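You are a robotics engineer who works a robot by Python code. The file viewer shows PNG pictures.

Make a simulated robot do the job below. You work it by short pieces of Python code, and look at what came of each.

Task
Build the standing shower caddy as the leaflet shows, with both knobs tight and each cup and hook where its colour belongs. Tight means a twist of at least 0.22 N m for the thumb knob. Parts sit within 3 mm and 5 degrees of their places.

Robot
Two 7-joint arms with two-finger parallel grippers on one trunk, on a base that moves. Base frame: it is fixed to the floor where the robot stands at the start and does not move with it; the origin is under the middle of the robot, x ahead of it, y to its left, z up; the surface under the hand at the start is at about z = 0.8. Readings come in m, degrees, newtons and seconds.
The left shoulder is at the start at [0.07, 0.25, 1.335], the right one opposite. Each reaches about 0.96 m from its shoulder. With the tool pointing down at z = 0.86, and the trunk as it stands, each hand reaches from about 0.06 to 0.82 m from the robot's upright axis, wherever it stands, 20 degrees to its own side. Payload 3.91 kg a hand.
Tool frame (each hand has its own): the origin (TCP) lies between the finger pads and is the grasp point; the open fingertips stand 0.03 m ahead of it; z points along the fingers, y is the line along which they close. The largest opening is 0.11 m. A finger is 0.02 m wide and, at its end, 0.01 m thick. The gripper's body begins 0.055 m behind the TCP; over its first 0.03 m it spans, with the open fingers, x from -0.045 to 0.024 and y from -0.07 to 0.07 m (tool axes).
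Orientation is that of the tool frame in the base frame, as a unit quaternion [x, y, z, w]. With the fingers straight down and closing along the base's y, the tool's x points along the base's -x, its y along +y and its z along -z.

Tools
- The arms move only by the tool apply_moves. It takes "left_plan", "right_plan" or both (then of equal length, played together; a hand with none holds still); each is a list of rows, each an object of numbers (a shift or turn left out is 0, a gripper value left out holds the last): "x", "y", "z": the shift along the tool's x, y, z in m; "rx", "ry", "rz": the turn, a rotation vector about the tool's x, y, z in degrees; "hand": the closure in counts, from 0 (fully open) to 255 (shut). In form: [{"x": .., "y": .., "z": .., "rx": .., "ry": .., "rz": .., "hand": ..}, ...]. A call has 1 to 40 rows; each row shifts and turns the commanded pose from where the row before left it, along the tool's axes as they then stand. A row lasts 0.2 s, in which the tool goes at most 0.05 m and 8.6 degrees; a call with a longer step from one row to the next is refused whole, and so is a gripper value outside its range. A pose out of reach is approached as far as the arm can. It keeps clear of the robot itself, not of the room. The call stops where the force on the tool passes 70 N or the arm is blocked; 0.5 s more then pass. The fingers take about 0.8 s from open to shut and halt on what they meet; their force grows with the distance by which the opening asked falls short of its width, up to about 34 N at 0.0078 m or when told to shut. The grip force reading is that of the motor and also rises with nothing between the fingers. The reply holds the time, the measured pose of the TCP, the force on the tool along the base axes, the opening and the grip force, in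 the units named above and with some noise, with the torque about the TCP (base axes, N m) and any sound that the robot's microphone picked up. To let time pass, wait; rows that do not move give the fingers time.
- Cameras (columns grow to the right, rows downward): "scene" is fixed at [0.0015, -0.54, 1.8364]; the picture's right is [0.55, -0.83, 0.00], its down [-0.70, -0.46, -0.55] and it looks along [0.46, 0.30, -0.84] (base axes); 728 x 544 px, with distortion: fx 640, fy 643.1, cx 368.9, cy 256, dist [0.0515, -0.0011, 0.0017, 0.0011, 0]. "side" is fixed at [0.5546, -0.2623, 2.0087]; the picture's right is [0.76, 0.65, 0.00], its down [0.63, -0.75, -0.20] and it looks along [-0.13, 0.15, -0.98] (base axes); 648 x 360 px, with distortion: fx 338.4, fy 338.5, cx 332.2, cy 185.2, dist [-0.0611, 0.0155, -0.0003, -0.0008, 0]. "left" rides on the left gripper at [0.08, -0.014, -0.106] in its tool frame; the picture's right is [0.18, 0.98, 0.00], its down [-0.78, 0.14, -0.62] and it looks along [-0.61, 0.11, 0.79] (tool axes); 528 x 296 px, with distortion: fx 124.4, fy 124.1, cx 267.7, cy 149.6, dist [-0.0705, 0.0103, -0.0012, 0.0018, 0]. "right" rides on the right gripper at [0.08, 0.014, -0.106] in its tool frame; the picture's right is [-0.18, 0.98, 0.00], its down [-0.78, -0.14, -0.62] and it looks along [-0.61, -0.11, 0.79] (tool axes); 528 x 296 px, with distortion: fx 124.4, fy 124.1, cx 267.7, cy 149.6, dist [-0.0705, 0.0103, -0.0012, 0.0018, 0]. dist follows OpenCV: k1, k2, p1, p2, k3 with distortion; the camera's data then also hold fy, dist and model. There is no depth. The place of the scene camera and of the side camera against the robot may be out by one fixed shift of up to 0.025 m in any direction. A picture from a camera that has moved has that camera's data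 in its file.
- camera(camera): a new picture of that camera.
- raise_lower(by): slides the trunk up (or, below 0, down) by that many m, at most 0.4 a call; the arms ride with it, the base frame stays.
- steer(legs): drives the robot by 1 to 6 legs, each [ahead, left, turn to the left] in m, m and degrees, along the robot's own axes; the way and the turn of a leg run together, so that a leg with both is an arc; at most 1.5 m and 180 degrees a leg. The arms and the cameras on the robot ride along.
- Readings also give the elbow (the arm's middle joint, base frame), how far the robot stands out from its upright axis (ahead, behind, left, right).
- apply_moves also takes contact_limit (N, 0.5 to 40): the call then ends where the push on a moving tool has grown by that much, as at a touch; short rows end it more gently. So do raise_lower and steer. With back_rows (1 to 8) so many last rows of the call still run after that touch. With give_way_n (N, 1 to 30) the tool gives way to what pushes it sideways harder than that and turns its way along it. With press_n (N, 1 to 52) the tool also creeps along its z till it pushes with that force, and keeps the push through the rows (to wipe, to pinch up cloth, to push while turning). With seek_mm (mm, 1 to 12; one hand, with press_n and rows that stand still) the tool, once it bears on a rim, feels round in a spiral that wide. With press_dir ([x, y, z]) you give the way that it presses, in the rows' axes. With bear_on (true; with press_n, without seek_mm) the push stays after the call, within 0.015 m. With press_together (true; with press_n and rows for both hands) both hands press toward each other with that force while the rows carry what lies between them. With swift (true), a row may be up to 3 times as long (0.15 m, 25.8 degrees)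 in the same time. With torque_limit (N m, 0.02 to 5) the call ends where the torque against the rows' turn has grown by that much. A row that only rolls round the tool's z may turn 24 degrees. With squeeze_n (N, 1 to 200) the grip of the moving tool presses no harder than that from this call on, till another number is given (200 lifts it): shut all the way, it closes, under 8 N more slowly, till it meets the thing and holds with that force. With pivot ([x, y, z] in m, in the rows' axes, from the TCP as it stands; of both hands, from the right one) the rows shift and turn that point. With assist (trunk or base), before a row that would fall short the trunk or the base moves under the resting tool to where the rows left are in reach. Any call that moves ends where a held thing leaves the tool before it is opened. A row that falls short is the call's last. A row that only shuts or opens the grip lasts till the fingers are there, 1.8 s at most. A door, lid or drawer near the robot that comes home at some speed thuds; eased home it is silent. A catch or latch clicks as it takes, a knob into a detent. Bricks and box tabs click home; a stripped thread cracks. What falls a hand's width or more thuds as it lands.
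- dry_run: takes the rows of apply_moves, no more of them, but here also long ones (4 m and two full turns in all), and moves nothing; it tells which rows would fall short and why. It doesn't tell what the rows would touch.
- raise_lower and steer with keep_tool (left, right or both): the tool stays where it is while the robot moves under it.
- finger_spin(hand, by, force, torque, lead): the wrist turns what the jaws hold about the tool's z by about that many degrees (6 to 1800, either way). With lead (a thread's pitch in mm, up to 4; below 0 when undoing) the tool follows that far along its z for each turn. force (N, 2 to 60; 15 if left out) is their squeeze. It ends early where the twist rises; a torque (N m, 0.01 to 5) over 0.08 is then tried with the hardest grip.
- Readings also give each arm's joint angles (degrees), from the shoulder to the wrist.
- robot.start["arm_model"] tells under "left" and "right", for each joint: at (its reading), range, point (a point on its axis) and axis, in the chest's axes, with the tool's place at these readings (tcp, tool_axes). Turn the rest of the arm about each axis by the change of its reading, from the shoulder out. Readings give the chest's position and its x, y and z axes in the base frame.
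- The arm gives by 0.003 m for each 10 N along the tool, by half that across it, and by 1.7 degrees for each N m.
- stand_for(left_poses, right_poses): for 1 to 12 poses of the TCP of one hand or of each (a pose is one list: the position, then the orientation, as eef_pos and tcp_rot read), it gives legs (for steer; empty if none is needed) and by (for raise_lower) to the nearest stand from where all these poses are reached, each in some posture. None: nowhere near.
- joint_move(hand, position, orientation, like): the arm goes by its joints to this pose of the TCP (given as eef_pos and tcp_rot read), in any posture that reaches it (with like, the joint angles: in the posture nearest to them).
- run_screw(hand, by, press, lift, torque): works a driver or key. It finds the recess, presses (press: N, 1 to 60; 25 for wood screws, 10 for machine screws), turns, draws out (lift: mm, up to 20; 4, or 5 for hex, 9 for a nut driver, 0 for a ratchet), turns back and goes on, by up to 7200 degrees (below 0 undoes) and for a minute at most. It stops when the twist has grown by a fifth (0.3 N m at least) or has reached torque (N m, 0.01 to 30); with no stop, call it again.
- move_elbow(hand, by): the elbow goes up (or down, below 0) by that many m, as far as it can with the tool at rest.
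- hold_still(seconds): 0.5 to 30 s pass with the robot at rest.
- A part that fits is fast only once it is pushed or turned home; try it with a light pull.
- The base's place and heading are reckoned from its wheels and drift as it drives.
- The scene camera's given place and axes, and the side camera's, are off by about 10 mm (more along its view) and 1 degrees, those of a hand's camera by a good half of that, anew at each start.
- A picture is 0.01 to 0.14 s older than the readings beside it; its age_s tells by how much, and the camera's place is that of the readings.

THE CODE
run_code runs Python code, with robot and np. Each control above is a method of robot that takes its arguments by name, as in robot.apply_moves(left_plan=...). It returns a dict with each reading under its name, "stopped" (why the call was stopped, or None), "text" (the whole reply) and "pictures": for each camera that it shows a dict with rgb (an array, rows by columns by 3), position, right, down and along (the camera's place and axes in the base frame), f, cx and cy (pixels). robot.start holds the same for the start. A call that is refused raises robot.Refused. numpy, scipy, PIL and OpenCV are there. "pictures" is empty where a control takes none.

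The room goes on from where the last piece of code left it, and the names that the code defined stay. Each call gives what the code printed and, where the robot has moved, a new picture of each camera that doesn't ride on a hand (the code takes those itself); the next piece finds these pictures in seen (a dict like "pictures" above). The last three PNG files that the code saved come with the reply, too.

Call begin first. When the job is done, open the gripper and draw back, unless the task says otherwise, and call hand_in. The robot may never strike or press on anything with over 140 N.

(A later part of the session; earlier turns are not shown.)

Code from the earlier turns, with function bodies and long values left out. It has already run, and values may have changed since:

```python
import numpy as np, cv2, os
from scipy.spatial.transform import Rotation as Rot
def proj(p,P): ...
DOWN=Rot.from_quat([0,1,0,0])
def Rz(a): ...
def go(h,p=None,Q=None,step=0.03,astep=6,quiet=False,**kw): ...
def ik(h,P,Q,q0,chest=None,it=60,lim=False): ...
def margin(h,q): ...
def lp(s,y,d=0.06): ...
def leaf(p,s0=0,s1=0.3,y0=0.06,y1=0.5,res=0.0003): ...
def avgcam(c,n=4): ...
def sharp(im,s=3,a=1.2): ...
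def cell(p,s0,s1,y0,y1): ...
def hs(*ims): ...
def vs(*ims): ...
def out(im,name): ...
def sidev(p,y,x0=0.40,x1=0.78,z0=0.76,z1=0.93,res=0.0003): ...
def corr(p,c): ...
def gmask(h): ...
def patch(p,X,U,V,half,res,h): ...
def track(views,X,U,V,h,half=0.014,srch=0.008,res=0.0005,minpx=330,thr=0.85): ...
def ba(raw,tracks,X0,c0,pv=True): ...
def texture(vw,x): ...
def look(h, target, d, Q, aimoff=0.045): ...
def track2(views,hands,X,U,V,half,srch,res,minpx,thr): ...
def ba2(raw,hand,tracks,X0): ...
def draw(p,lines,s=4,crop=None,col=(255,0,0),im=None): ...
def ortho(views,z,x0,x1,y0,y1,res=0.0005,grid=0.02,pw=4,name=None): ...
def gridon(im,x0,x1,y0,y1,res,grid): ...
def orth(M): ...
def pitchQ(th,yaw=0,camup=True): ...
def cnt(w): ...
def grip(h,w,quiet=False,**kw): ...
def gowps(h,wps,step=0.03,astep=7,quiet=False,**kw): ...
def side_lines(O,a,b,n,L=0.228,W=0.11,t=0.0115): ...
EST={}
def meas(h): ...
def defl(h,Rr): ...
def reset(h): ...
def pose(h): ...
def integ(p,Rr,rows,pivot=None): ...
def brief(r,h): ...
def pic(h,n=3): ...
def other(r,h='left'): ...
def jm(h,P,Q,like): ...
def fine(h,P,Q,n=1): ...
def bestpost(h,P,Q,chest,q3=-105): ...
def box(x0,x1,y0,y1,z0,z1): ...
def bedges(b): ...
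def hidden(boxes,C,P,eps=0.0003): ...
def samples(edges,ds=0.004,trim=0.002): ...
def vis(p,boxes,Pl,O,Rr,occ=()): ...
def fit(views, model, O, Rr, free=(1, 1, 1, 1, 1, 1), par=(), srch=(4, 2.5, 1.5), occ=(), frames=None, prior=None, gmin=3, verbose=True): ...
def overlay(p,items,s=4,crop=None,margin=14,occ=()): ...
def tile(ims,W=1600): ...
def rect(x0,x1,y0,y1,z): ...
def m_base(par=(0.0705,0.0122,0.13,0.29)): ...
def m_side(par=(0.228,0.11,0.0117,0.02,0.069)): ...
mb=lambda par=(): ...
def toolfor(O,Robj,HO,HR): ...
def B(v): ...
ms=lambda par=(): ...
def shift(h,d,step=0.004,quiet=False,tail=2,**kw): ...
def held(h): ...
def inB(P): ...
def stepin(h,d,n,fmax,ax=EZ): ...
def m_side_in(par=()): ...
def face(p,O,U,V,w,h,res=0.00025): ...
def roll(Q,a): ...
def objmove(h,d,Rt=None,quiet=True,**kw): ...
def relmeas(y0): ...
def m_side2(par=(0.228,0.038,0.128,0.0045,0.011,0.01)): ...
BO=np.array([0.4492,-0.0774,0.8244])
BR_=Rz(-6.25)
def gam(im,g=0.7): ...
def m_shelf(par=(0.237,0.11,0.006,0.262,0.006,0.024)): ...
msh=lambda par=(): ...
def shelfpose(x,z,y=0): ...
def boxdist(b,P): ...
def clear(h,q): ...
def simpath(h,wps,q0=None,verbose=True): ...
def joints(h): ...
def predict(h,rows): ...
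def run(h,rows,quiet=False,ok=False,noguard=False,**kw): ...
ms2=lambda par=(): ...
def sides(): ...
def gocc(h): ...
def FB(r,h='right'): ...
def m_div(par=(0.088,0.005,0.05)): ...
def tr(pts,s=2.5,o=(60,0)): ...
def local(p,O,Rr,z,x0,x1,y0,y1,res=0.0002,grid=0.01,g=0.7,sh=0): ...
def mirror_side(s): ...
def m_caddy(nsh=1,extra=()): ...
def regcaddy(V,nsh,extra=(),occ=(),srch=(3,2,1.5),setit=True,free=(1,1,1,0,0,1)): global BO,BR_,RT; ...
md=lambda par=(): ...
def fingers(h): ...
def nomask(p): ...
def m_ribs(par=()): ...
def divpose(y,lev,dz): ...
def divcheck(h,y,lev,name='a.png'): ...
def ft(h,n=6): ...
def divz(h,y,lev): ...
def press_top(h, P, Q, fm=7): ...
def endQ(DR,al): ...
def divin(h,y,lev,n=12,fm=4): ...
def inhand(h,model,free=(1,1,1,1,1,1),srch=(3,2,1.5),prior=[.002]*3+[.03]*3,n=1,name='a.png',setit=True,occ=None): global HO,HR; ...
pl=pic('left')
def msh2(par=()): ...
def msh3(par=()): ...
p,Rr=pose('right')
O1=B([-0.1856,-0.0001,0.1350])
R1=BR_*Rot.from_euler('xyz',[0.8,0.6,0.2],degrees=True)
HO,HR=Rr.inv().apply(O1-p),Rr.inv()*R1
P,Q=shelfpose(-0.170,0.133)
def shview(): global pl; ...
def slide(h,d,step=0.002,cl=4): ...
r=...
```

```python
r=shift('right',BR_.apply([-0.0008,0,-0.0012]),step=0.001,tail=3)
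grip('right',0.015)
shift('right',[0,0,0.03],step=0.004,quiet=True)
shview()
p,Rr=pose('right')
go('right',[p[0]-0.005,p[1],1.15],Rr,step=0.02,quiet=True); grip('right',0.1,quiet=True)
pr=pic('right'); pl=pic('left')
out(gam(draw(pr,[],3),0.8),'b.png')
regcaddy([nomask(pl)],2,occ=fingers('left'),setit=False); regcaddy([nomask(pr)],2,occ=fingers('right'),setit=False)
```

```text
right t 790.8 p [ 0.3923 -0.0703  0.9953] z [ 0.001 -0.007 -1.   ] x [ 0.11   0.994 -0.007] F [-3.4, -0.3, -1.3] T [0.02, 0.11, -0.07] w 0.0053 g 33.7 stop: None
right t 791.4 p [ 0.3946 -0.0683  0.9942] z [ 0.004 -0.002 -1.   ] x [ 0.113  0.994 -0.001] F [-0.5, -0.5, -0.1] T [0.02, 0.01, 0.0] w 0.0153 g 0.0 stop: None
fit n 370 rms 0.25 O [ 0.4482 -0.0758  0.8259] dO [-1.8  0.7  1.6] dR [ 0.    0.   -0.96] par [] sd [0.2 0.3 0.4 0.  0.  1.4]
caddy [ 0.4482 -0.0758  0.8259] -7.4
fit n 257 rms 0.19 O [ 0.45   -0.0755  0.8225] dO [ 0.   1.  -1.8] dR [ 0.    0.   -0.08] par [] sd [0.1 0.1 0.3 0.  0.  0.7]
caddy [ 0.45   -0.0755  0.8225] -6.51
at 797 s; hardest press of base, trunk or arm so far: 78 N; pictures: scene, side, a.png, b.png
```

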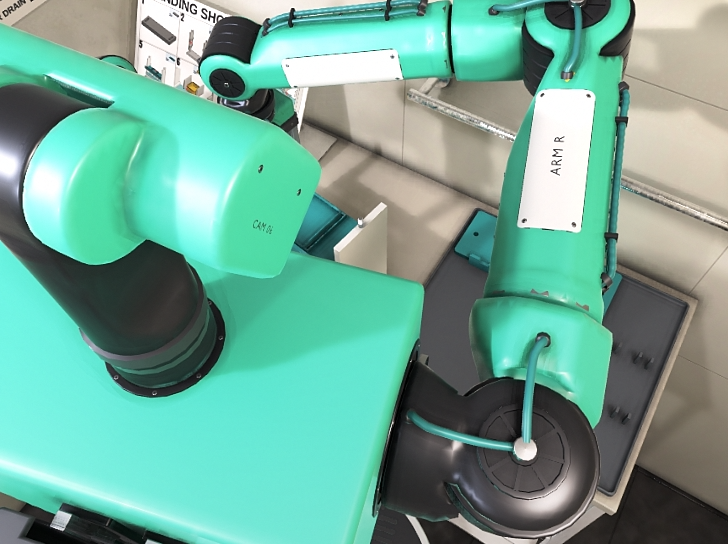

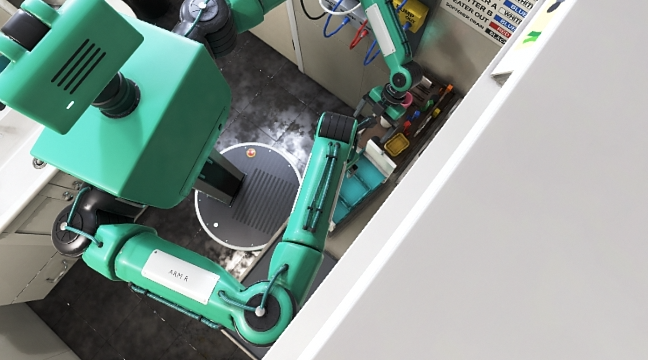

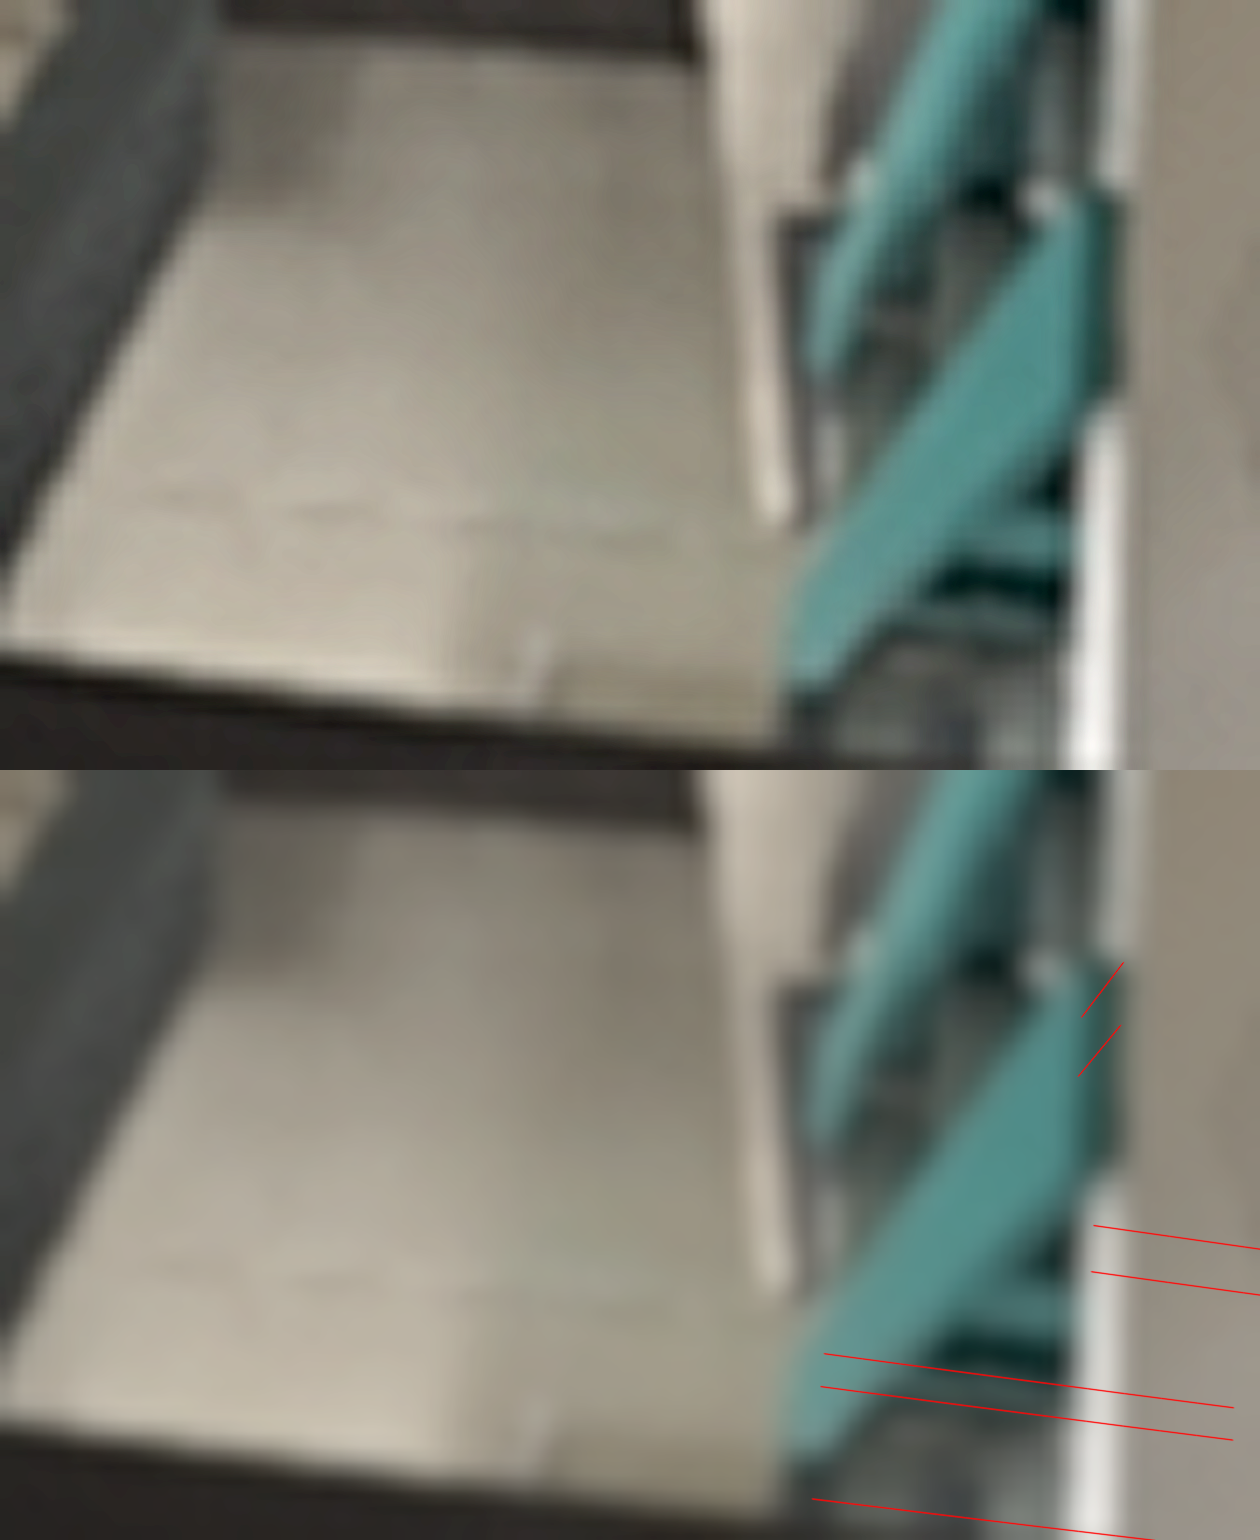

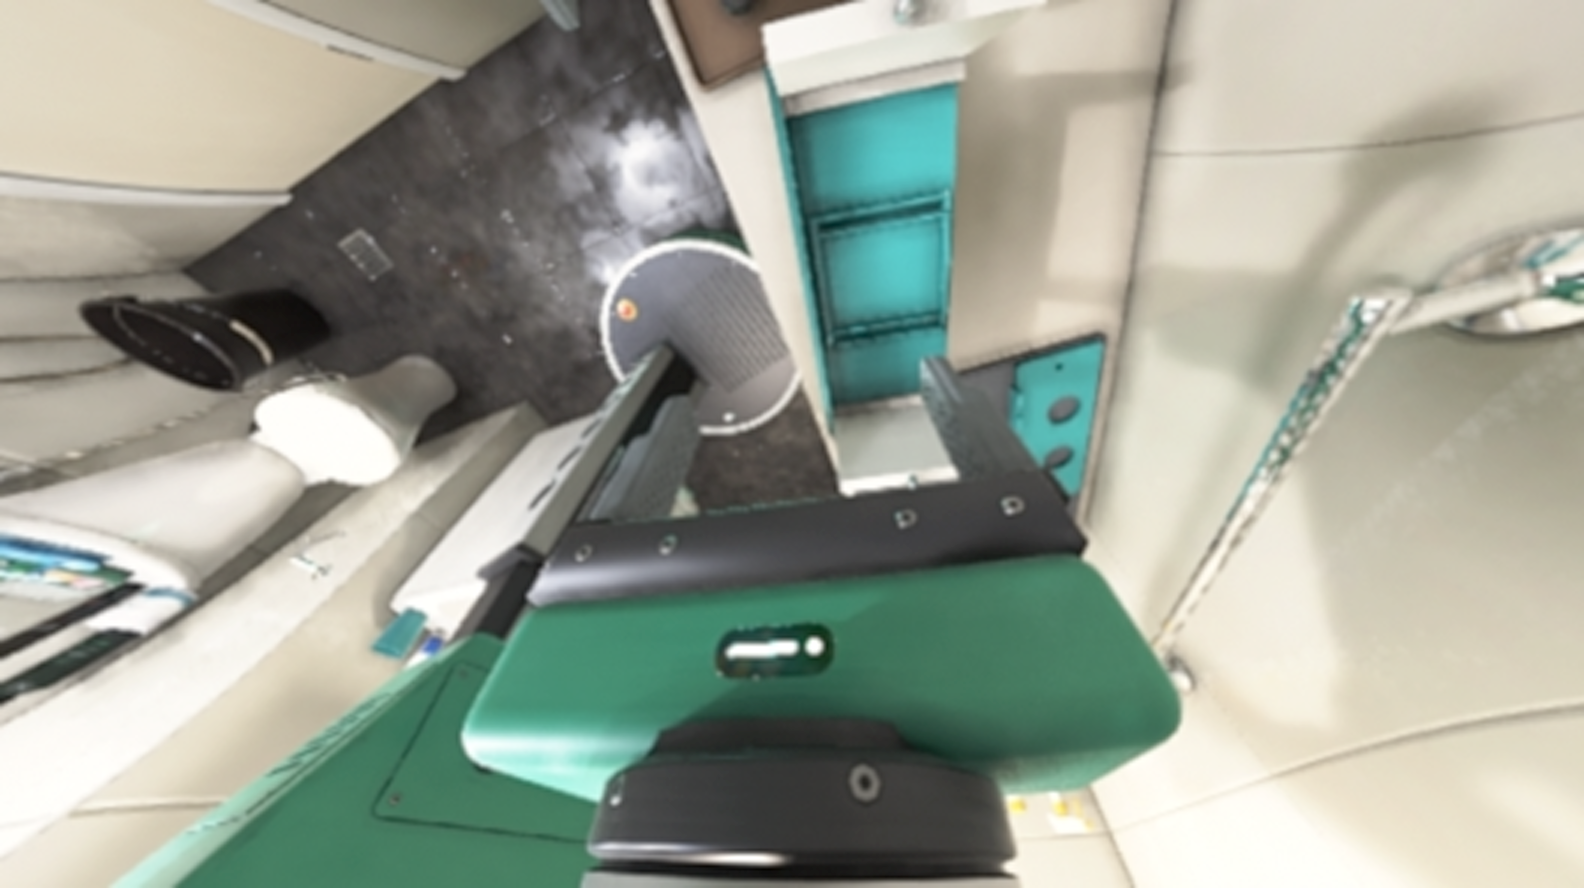

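```python
V=[nomask(pr)]
go('right',[0.44,-0.09,1.16],Rz(-45)*DOWN,step=0.02,astep=6,quiet=True); V.append(nomask(pic('right')))
go('right',[0.44,-0.10,1.16],Rz(0)*DOWN,step=0.02,astep=6,quiet=True); V.append(nomask(pic('right')))
go('right',[0.45,-0.14,1.16],Rz(70)*DOWN,step=0.02,astep=6,quiet=True); V.append(nomask(pic('right')))
joints('right')
regcaddy(V,2,setit=False)
regcaddy(V,2,setit=True,free=(1,1,0,0,0,1))
out(tile([gam(overlay(v,[(m_caddy(2),BO,BR_)],4),0.8) for v in V]),'a.png')
go('right',[0.46,-0.42,1.10],Rz(0)*DOWN,step=0.03,astep=6); joints('right')
```

```text
(off the plan by mm [-28.9  11.7  -6.3] )
  (off the plan by mm [-28.5  21.   -5.9] )
  (off the plan by mm [-38.3  61.   -5.8] )
right [91.4, 3.6, -90.8, 100.1, 91.1, -89.2, -171.8] elbow [0.539, -0.4278, 1.3516] clear (np.float64(0.173), np.float64(0.235))
fit n 1941 rms 0.21 O [ 0.4495 -0.0757  0.8233] dO [-0.5  0.8 -1. ] dR [ 0.    0.   -0.25] par [] sd [0.  0.  0.1 0.  0.  0.3]
caddy [ 0.4495 -0.0757  0.8233] -6.68
fit n 1935 rms 0.22 O [ 0.4494 -0.0759  0.8243] dO [-0.6  0.6  0. ] dR [ 0.    0.   -0.25] par [] sd [0.  0.  0.  0.  0.  0.3]
caddy [ 0.4494 -0.0759  0.8243] -6.68
  (off the plan by mm [-48.4 339.   54.3] )
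right t 800.1 p [ 0.4118 -0.0812  1.1545] z [ 0.    -0.003 -1.   ] x [-0.275  0.962 -0.003] F [0.3, -0.1, 0.5] T [0.02, 0.04, -0.02] w 0.1002 g 0.1 stop: None
   >> right hand out of reach, approached as far as the arm can: row 1 (row 1: joint 7 at its end (1 is at the shoulder); short by 0.008 m and 2.0 degrees)
right [91.4, 3.8, -90.8, 100.2, 91.1, -89.2, -171.9] elbow [0.538, -0.428, 1.3537] clear (np.float64(0.172), np.float64(0.235))
at 800 s; hardest press of base, trunk or arm so far: 78 N; pictures: scene, side, a.png
```

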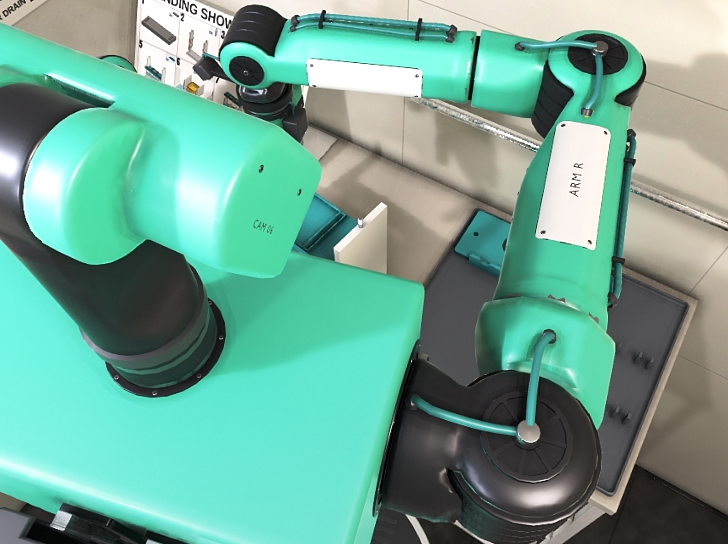

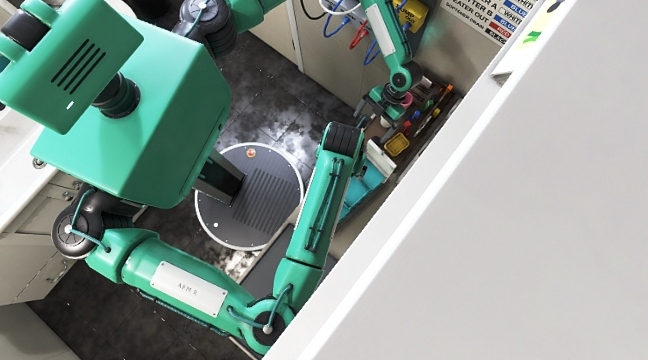

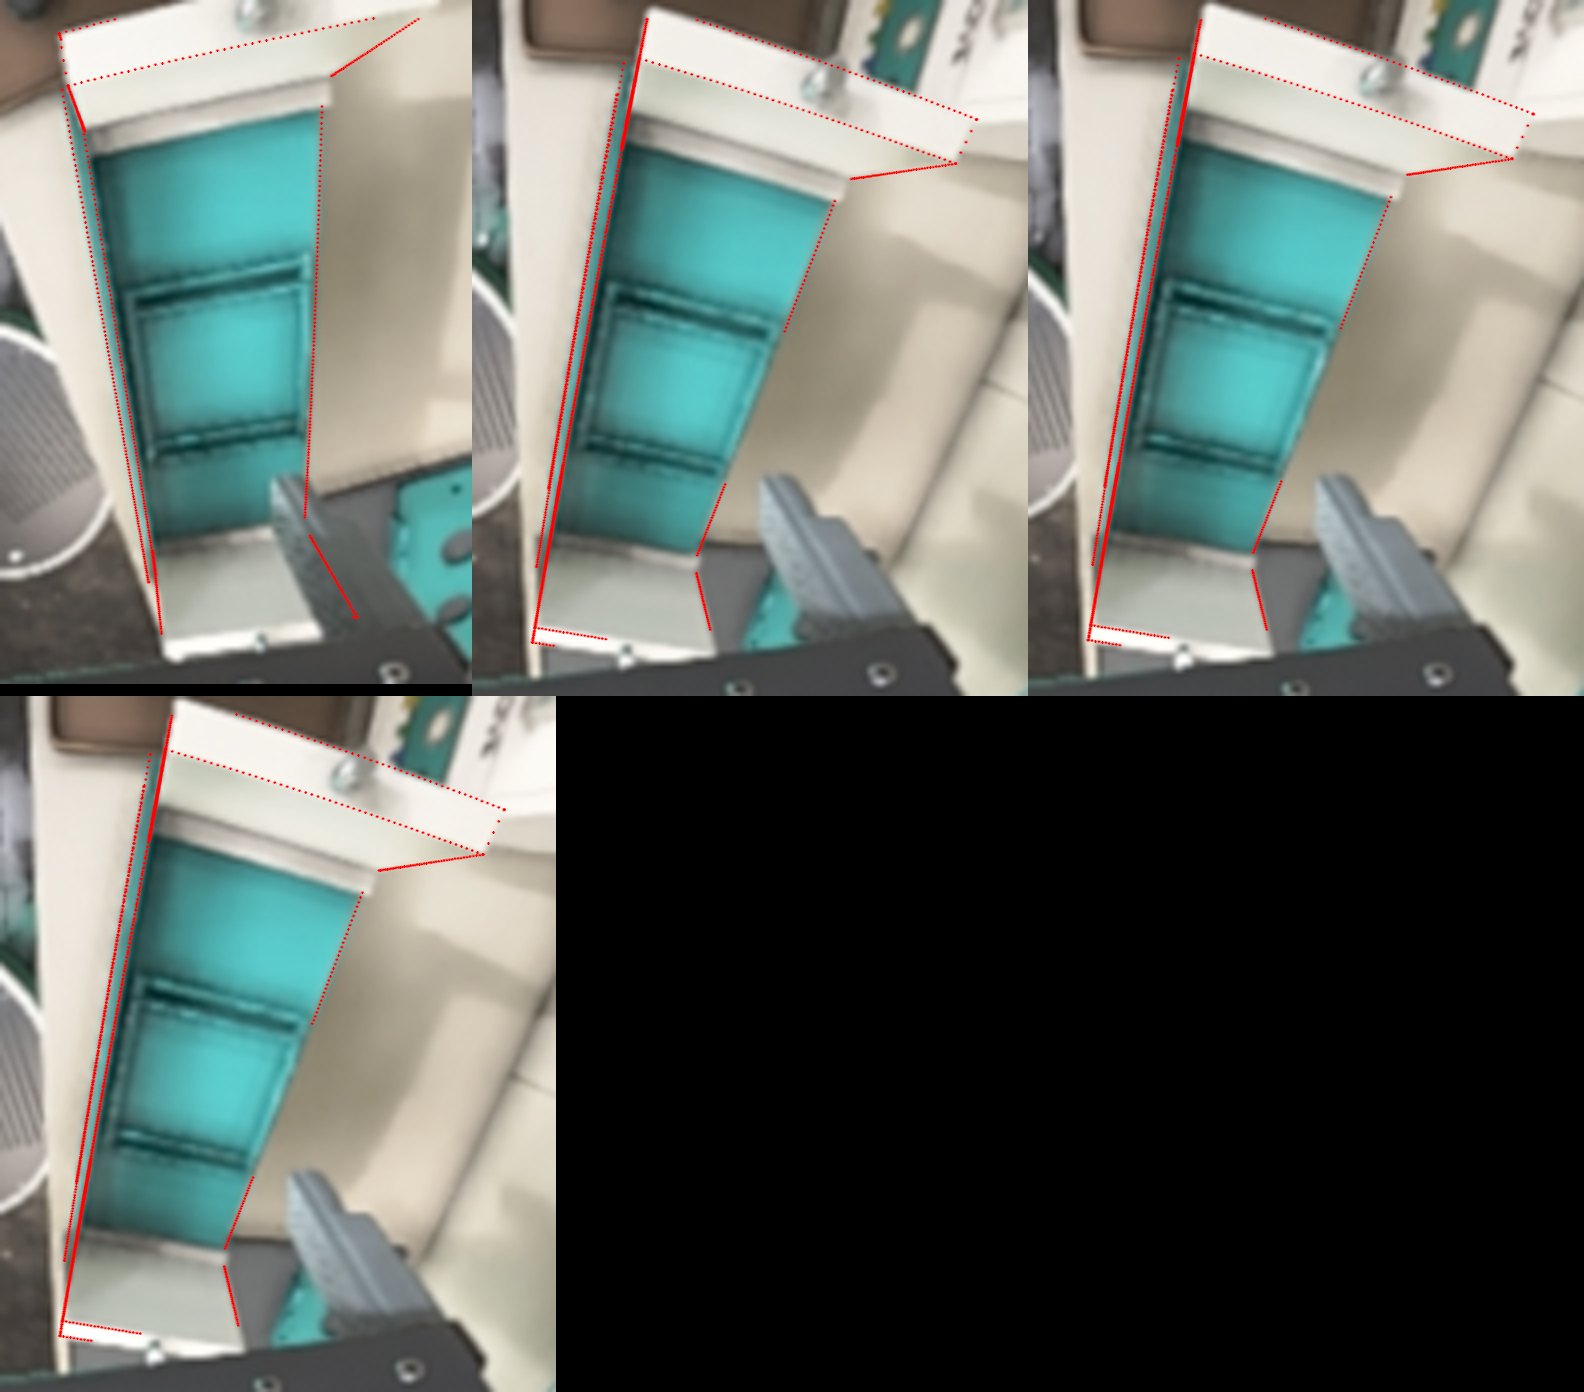

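```python
EST.pop('right',None)
V=[nomask(pr)]
go('right',[0.42,-0.09,1.16],Rz(-130)*DOWN,step=0.02,astep=7,quiet=True)
go('right',[0.42,-0.10,1.16],Rz(-180)*DOWN,step=0.02,astep=7,quiet=True); V.append(nomask(pic('right')))
go('right',[0.44,-0.09,1.16],Rz(-270)*DOWN,step=0.02,astep=7,quiet=True); V.append(nomask(pic('right')))
go('right',[0.47,-0.10,1.16],Rz(10)*DOWN,step=0.02,astep=7,quiet=True); V.append(nomask(pic('right')))
joints('right')
regcaddy(V,2,setit=False)
regcaddy(V,2,setit=True,free=(1,1,0,0,0,1))
out(tile([gam(overlay(v,[(m_caddy(2),BO,BR_)],4),0.8) for v in V]),'a.png')
go('right',[0.48,-0.42,1.10],Rz(10)*DOWN,step=0.03,astep=6); joints('right')
```

```text
right [93.9, 8.6, -93.6, 97.0, 93.4, -86.7, 95.6] elbow [0.5478, -0.4624, 1.3752] clear (np.float64(0.17), np.float64(0.244))
fit n 1656 rms 0.26 O [ 0.4497 -0.0773  0.824 ] dO [ 0.2 -1.4 -0.3] dR [0.   0.   0.13] par [] sd [0.  0.  0.1 0.  0.  0.3]
caddy [ 0.4497 -0.0773  0.824 ] -6.55
fit n 1655 rms 0.26 O [ 0.4497 -0.0772  0.8243] dO [ 0.3 -1.4  0. ] dR [0.   0.   0.13] par [] sd [0.  0.  0.  0.  0.  0.3]
caddy [ 0.4497 -0.0772  0.8243] -6.55
right t 814.3 p [ 0.4792 -0.4201  1.0988] z [ 0.  0. -1.] x [-0.985 -0.173 -0.   ] F [0.5, -0.3, 0.1] T [-0.01, 0.0, 0.0] w 0.1002 g 0.0 stop: None
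right [89.8, 58.1, -99.7, 132.7, 83.0, -82.8, 82.6] elbow [0.4716, -0.7899, 1.3415] clear (np.float64(0.206), np.float64(0.196))
at 814 s; hardest press of base, trunk or arm so far: 78 N; pictures: scene, side, a.png
```

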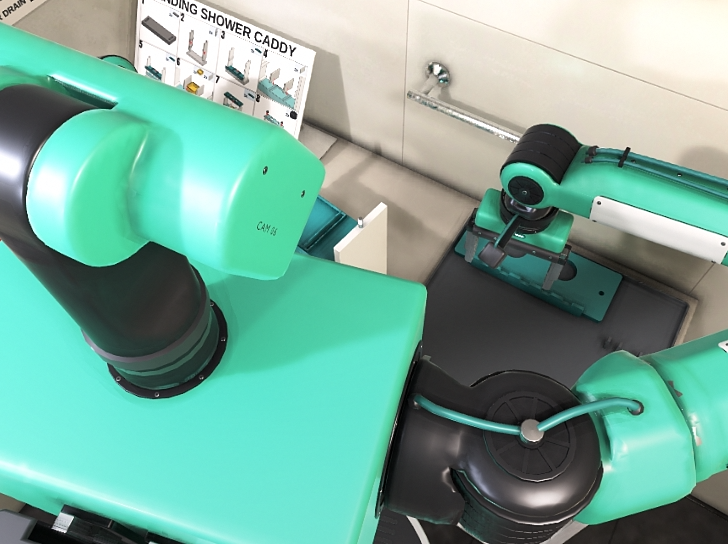

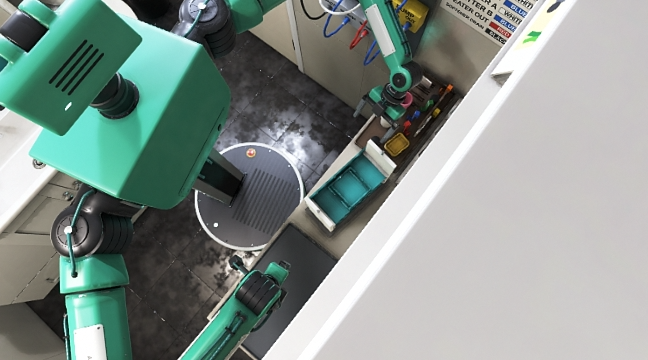

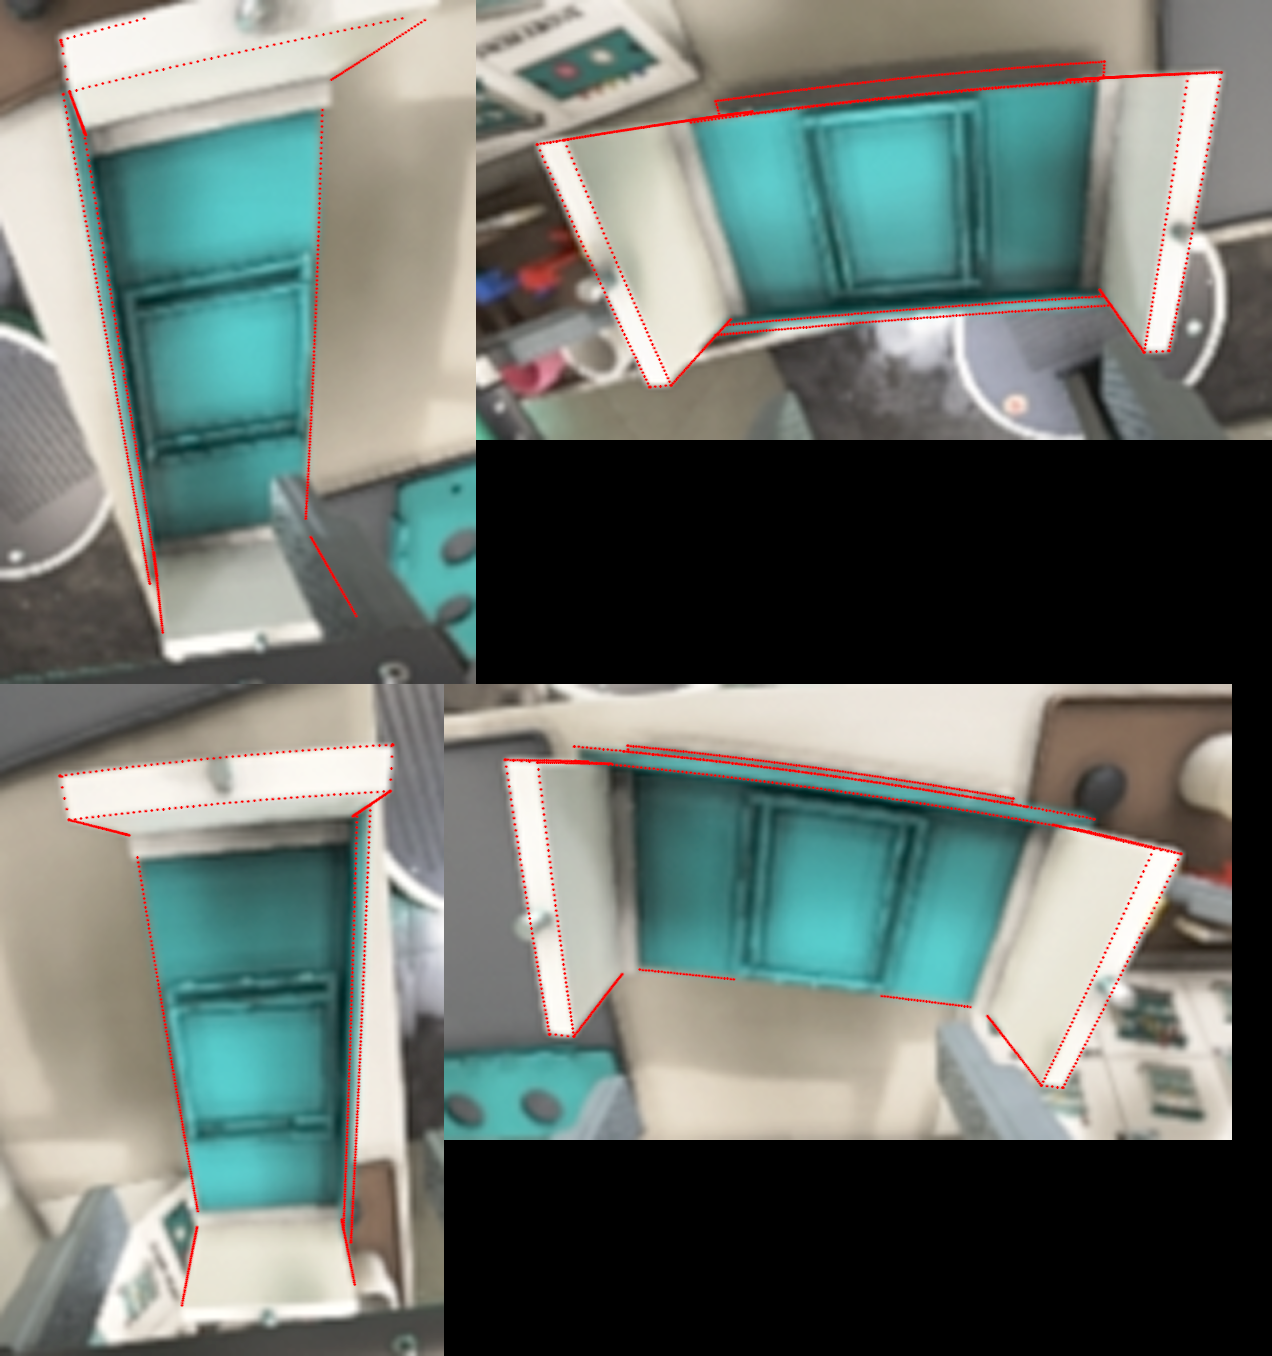

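```python
VM=V; BO[1]=-0.0768
V=[]
go('left',[0.44,0.17,1.0],Rz(-90)*DOWN,step=0.02,quiet=True)
go('left',[0.46,0.16,0.945],Rz(-90)*DOWN,step=0.02,quiet=True); V.append(nomask(pic('left')))
go('left',[0.46,0.19,0.95],Rz(-45)*DOWN,step=0.02,quiet=True); V.append(nomask(pic('left')))
go('left',[0.48,0.19,0.945],Rz(-8)*DOWN,step=0.02,quiet=True); V.append(nomask(pic('left')))
go('left',[0.46,0.23,0.95],Rz(60)*DOWN,step=0.02,quiet=True); V.append(nomask(pic('left')))
joints('left'); VD=V
def cropat(p,P,w=60,h=50):
    c=proj(p,P).astype(int); return (max(0,c[0]-w),max(0,c[1]-h),c[0]+w,c[1]+h)
out(tile([gam(draw(v,[],6,cropat(v,[0.46,0.18,0.82])),0.8) for v in V]),'a.png')
```

```text
left [83.0, 55.9, -110.3, 89.1, 85.9, -63.6, 77.5] elbow [0.1299, 0.3107, 1.3081] clear (np.float64(0.125), None)
at 826 s; hardest press of base, trunk or arm so far: 78 N; pictures: scene, side, a.png
```

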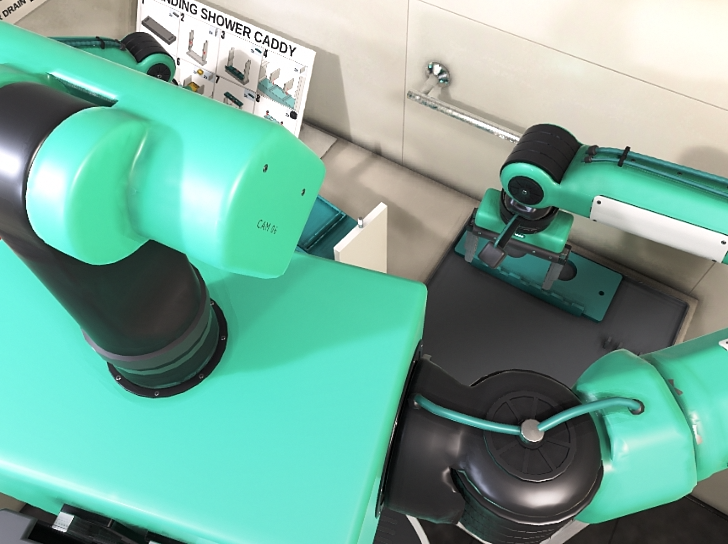

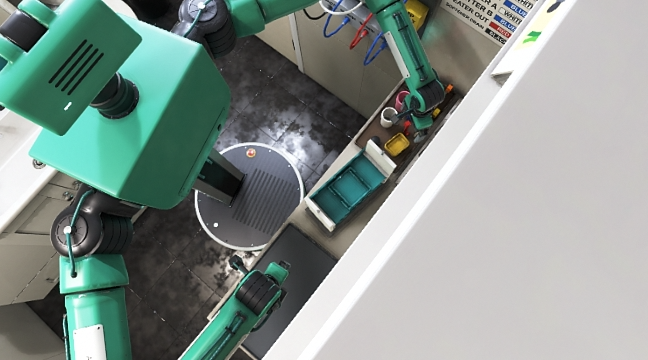

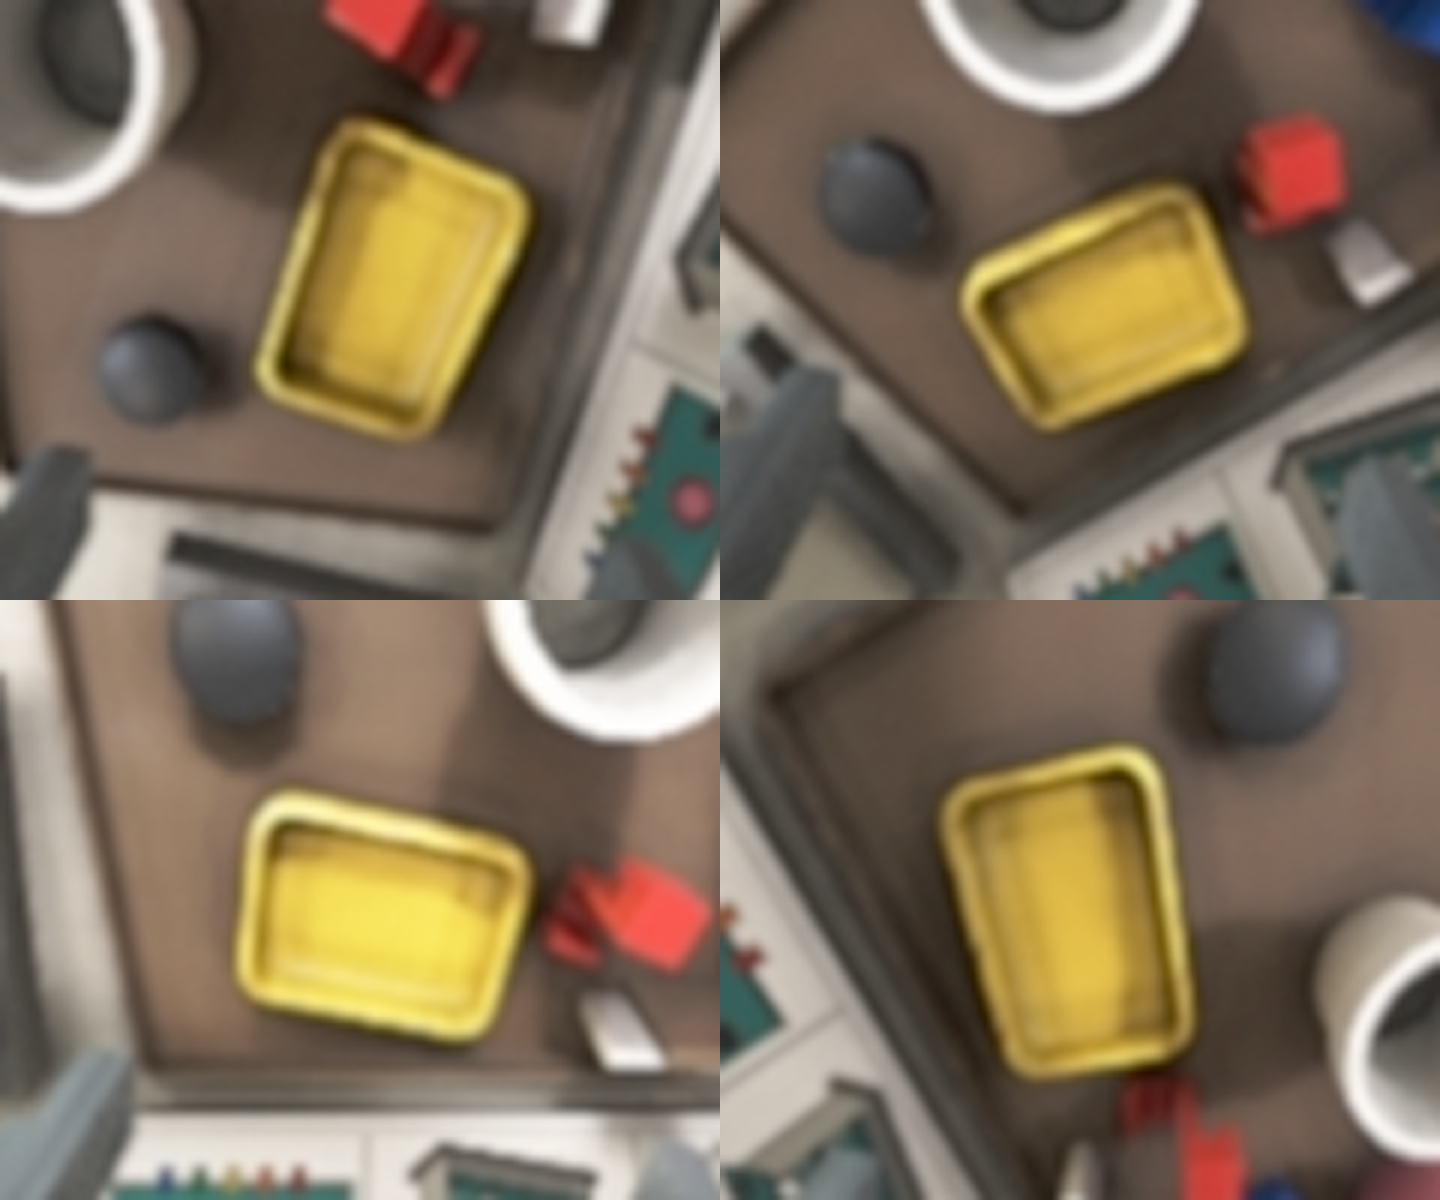

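```python
def m_dish(par=(0.088,0.068)):
    L,W=par[:2]; c=0.012
    E=[(np.array([-L/2+c,s*W/2,0]),np.array([L/2-c,s*W/2,0])) for s in(1,-1)]+[(np.array([s*L/2,-W/2+c,0]),np.array([s*L/2,W/2-c,0])) for s in(1,-1)]
    return [box(-L/2+.01,L/2-.01,-W/2+.01,W/2-.01,-0.02,-0.01)],E
def ymask(p):
    q=dict(p); f=p['rgb'].astype(float); y=np.clip((f[...,0]+f[...,1])/2-f[...,2]-20,0,60)*4; q['rgb']=np.repeat(y[...,None],3,2).astype(np.uint8); return q
DO,DR,dishpar=fit([ymask(v) for v in VD],m_dish,[0.46,0.18,0.826],Rz(82),free=(1,1,1,0,0,1),par=(0.086,0.064),srch=(5,4,2.5,1.5))
print(DR.as_euler('xyz',degrees=True))
DO2,DR2,dishpar2=fit(VD,m_dish,DO,DR,free=(1,1,1,0,0,1),par=dishpar,srch=(1.5,1.2))
out(tile([gam(overlay(v,[(m_dish(dishpar2),DO2,DR2)],7),0.8) for v in VD]),'a.png')
out(hs(*[local(v,DO2,DR2,0,-0.07,0.1,-0.06,0.06,res=0.00025,grid=0.01) for v in (VD[0],VD[2],VD[3])]),'b.png')
```

```text
fit n 190 rms 0.34 O [0.4642 0.1843 0.8257] dO [ 4.2  4.3 -0.3] dR [ 0.    0.   -1.97] par [0.0839 0.0632] sd [0.1 0.1 0.4 0.  0.  3.9 0.2 0.2]
[ 0.      0.     80.0254]
fit n 172 rms 0.23 O [0.464  0.1843 0.8262] dO [-0.2 -0.1  0.5] dR [0.   0.   0.22] par [0.0818 0.0609] sd [0.1 0.1 0.4 0.  0.  3.6 0.2 0.2]
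at 826 s; hardest press of base, trunk or arm so far: 78 N; pictures: a.png, b.png
```

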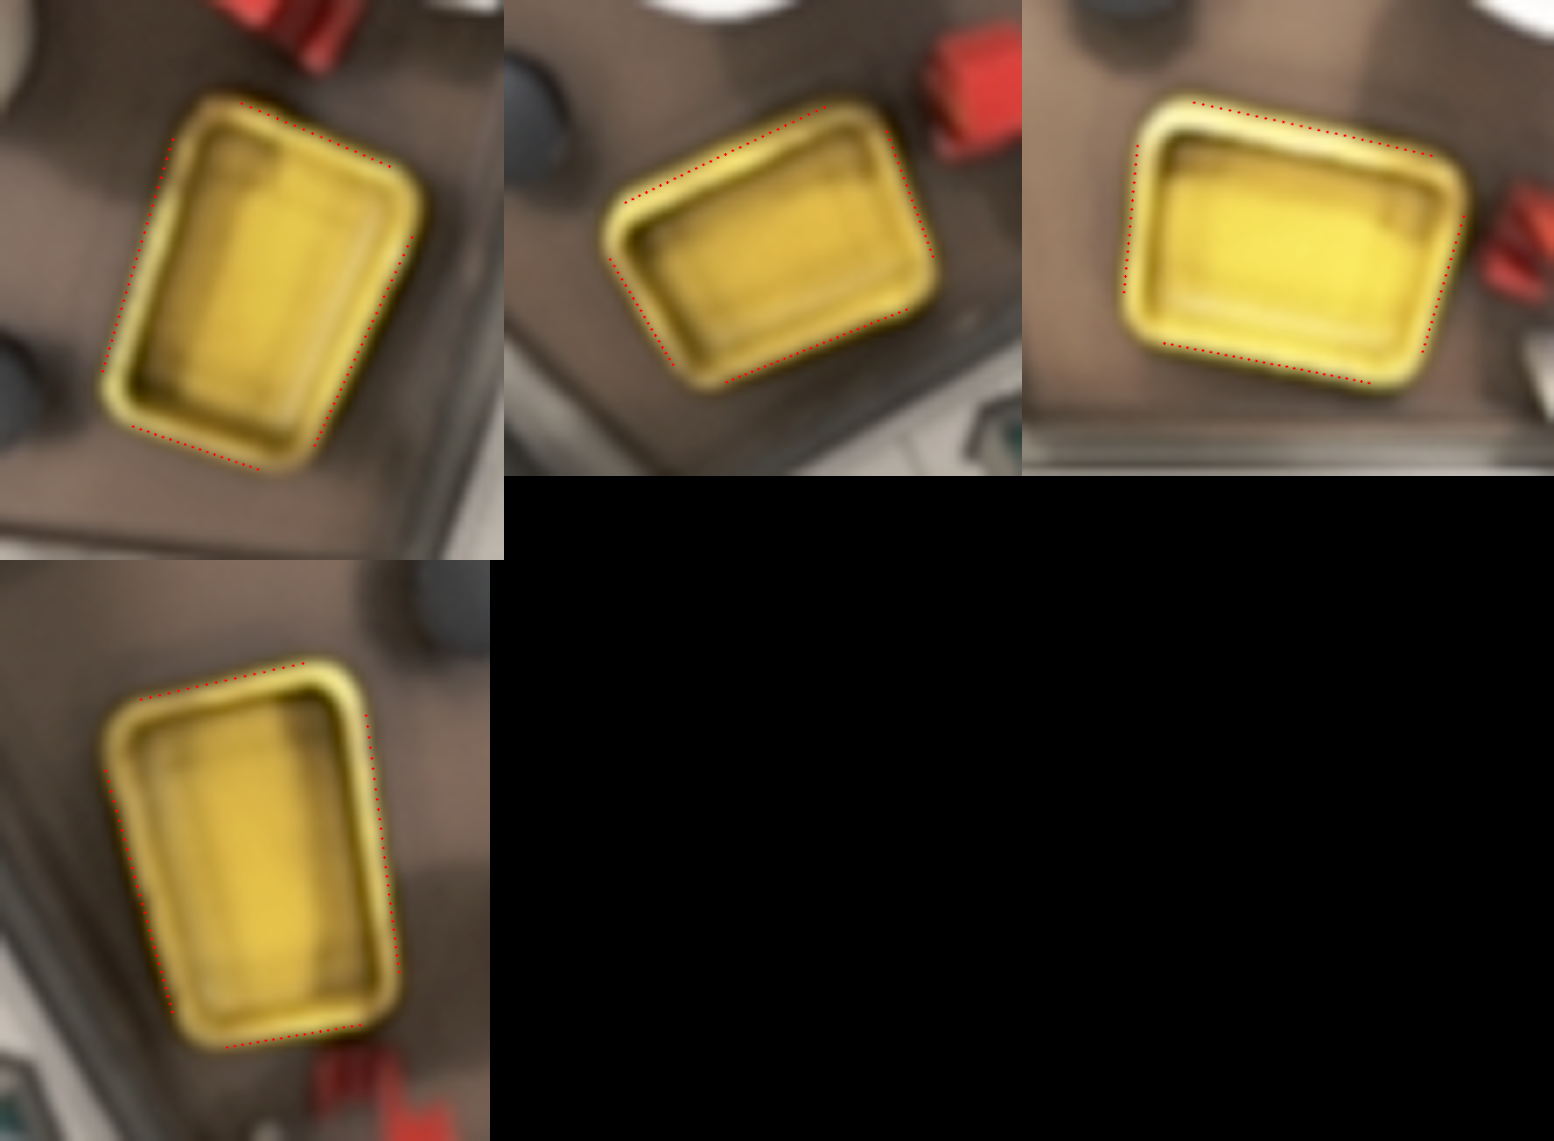

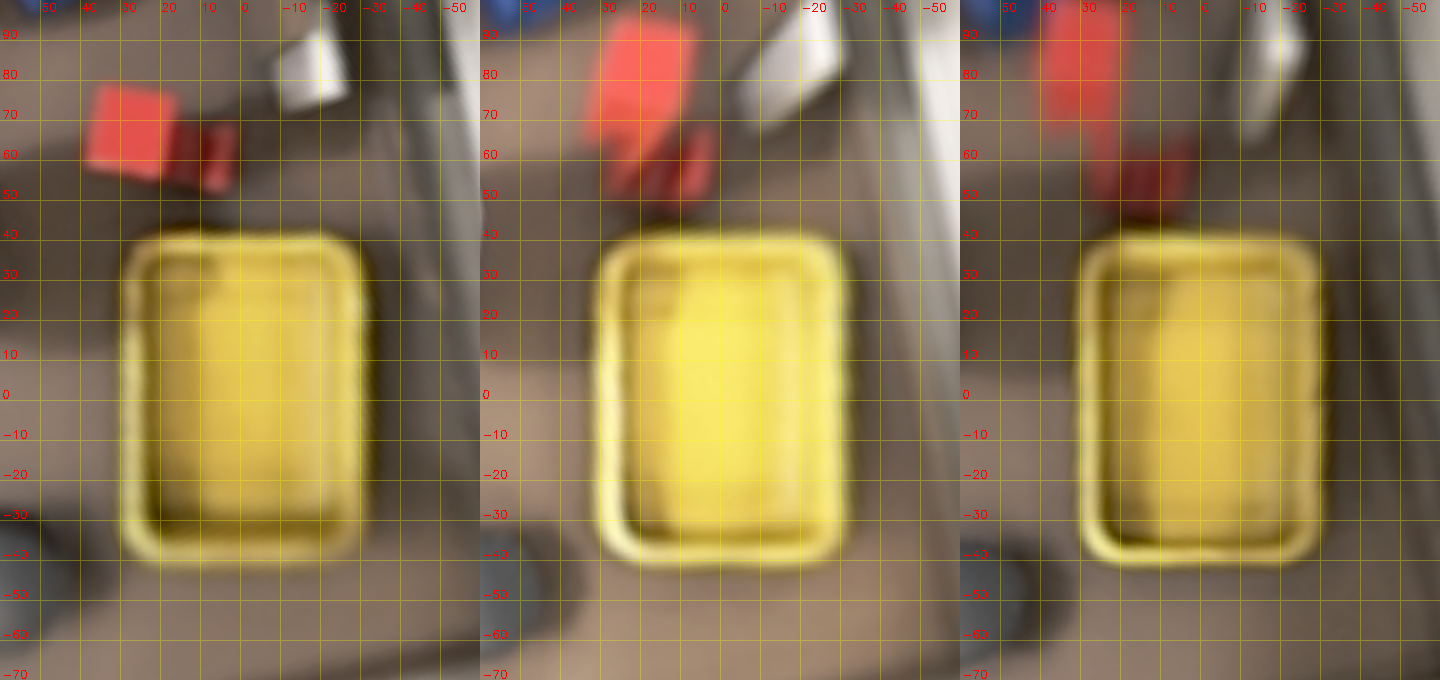

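```python
DO=np.array([0.4641,0.1843,0.826]); DR=Rz(80.1); dishpar=np.array([0.0815,0.0605]); mdish=lambda par=():m_dish(dishpar)
Qg=DR*Rz(180)*DOWN; print(Qg.as_matrix().round(2))
Pg=DO+[0,0,0.0205]
grip('left',0.069,quiet=True,squeeze_n=15)
gowps('left',[([0.46,0.2,0.96],Rz(-20)*DOWN),(Pg+[0,0,0.10],Qg)],step=0.02,quiet=True)
go('left',Pg+[0,0,0.025],Qg,step=0.01,quiet=True,contact_limit=4); print(fine('left',Pg+[0,0,0.025],Qg)); joints('left')
pl=pic('left')
O1,R1,_=fit([nomask(pl)],mdish,DO,DR,free=(1,1,0,0,0,1),srch=(2,1.5),occ=fingers('left'))
print('TCP in dish',np.round(R1.inv().apply(pose('left')[0]-O1)*1000,1))
out(gam(overlay(nomask(pl),[(mdish(),O1,R1)],7,crop=(170,40,370,200),occ=fingers('left')),0.8),'a.png')
```

```text
[[ 0.17  0.99  0.  ]
 [ 0.99 -0.17 -0.  ]
 [-0.    0.   -1.  ]]
(array([ 0.2, -0.1,  0.2]), array([0.14, 0.12, 0.35]))
left [77.6, 48.6, -114.7, 86.1, 82.5, -55.8, -75.4] elbow [0.1732, 0.2903, 1.2738] clear (np.float64(0.073), None)
fit n 45 rms 0.28 O [0.4645 0.1828 0.826 ] dO [ 0.4 -1.5  0. ] dR [0.   0.   0.28] par [] sd [0.1 0.1 0.  0.  0.  6.1]
TCP in dish [ 1.4  0.5 45.7]
at 838 s; hardest press of base, trunk or arm so far: 78 N; pictures: scene, side, a.png
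```

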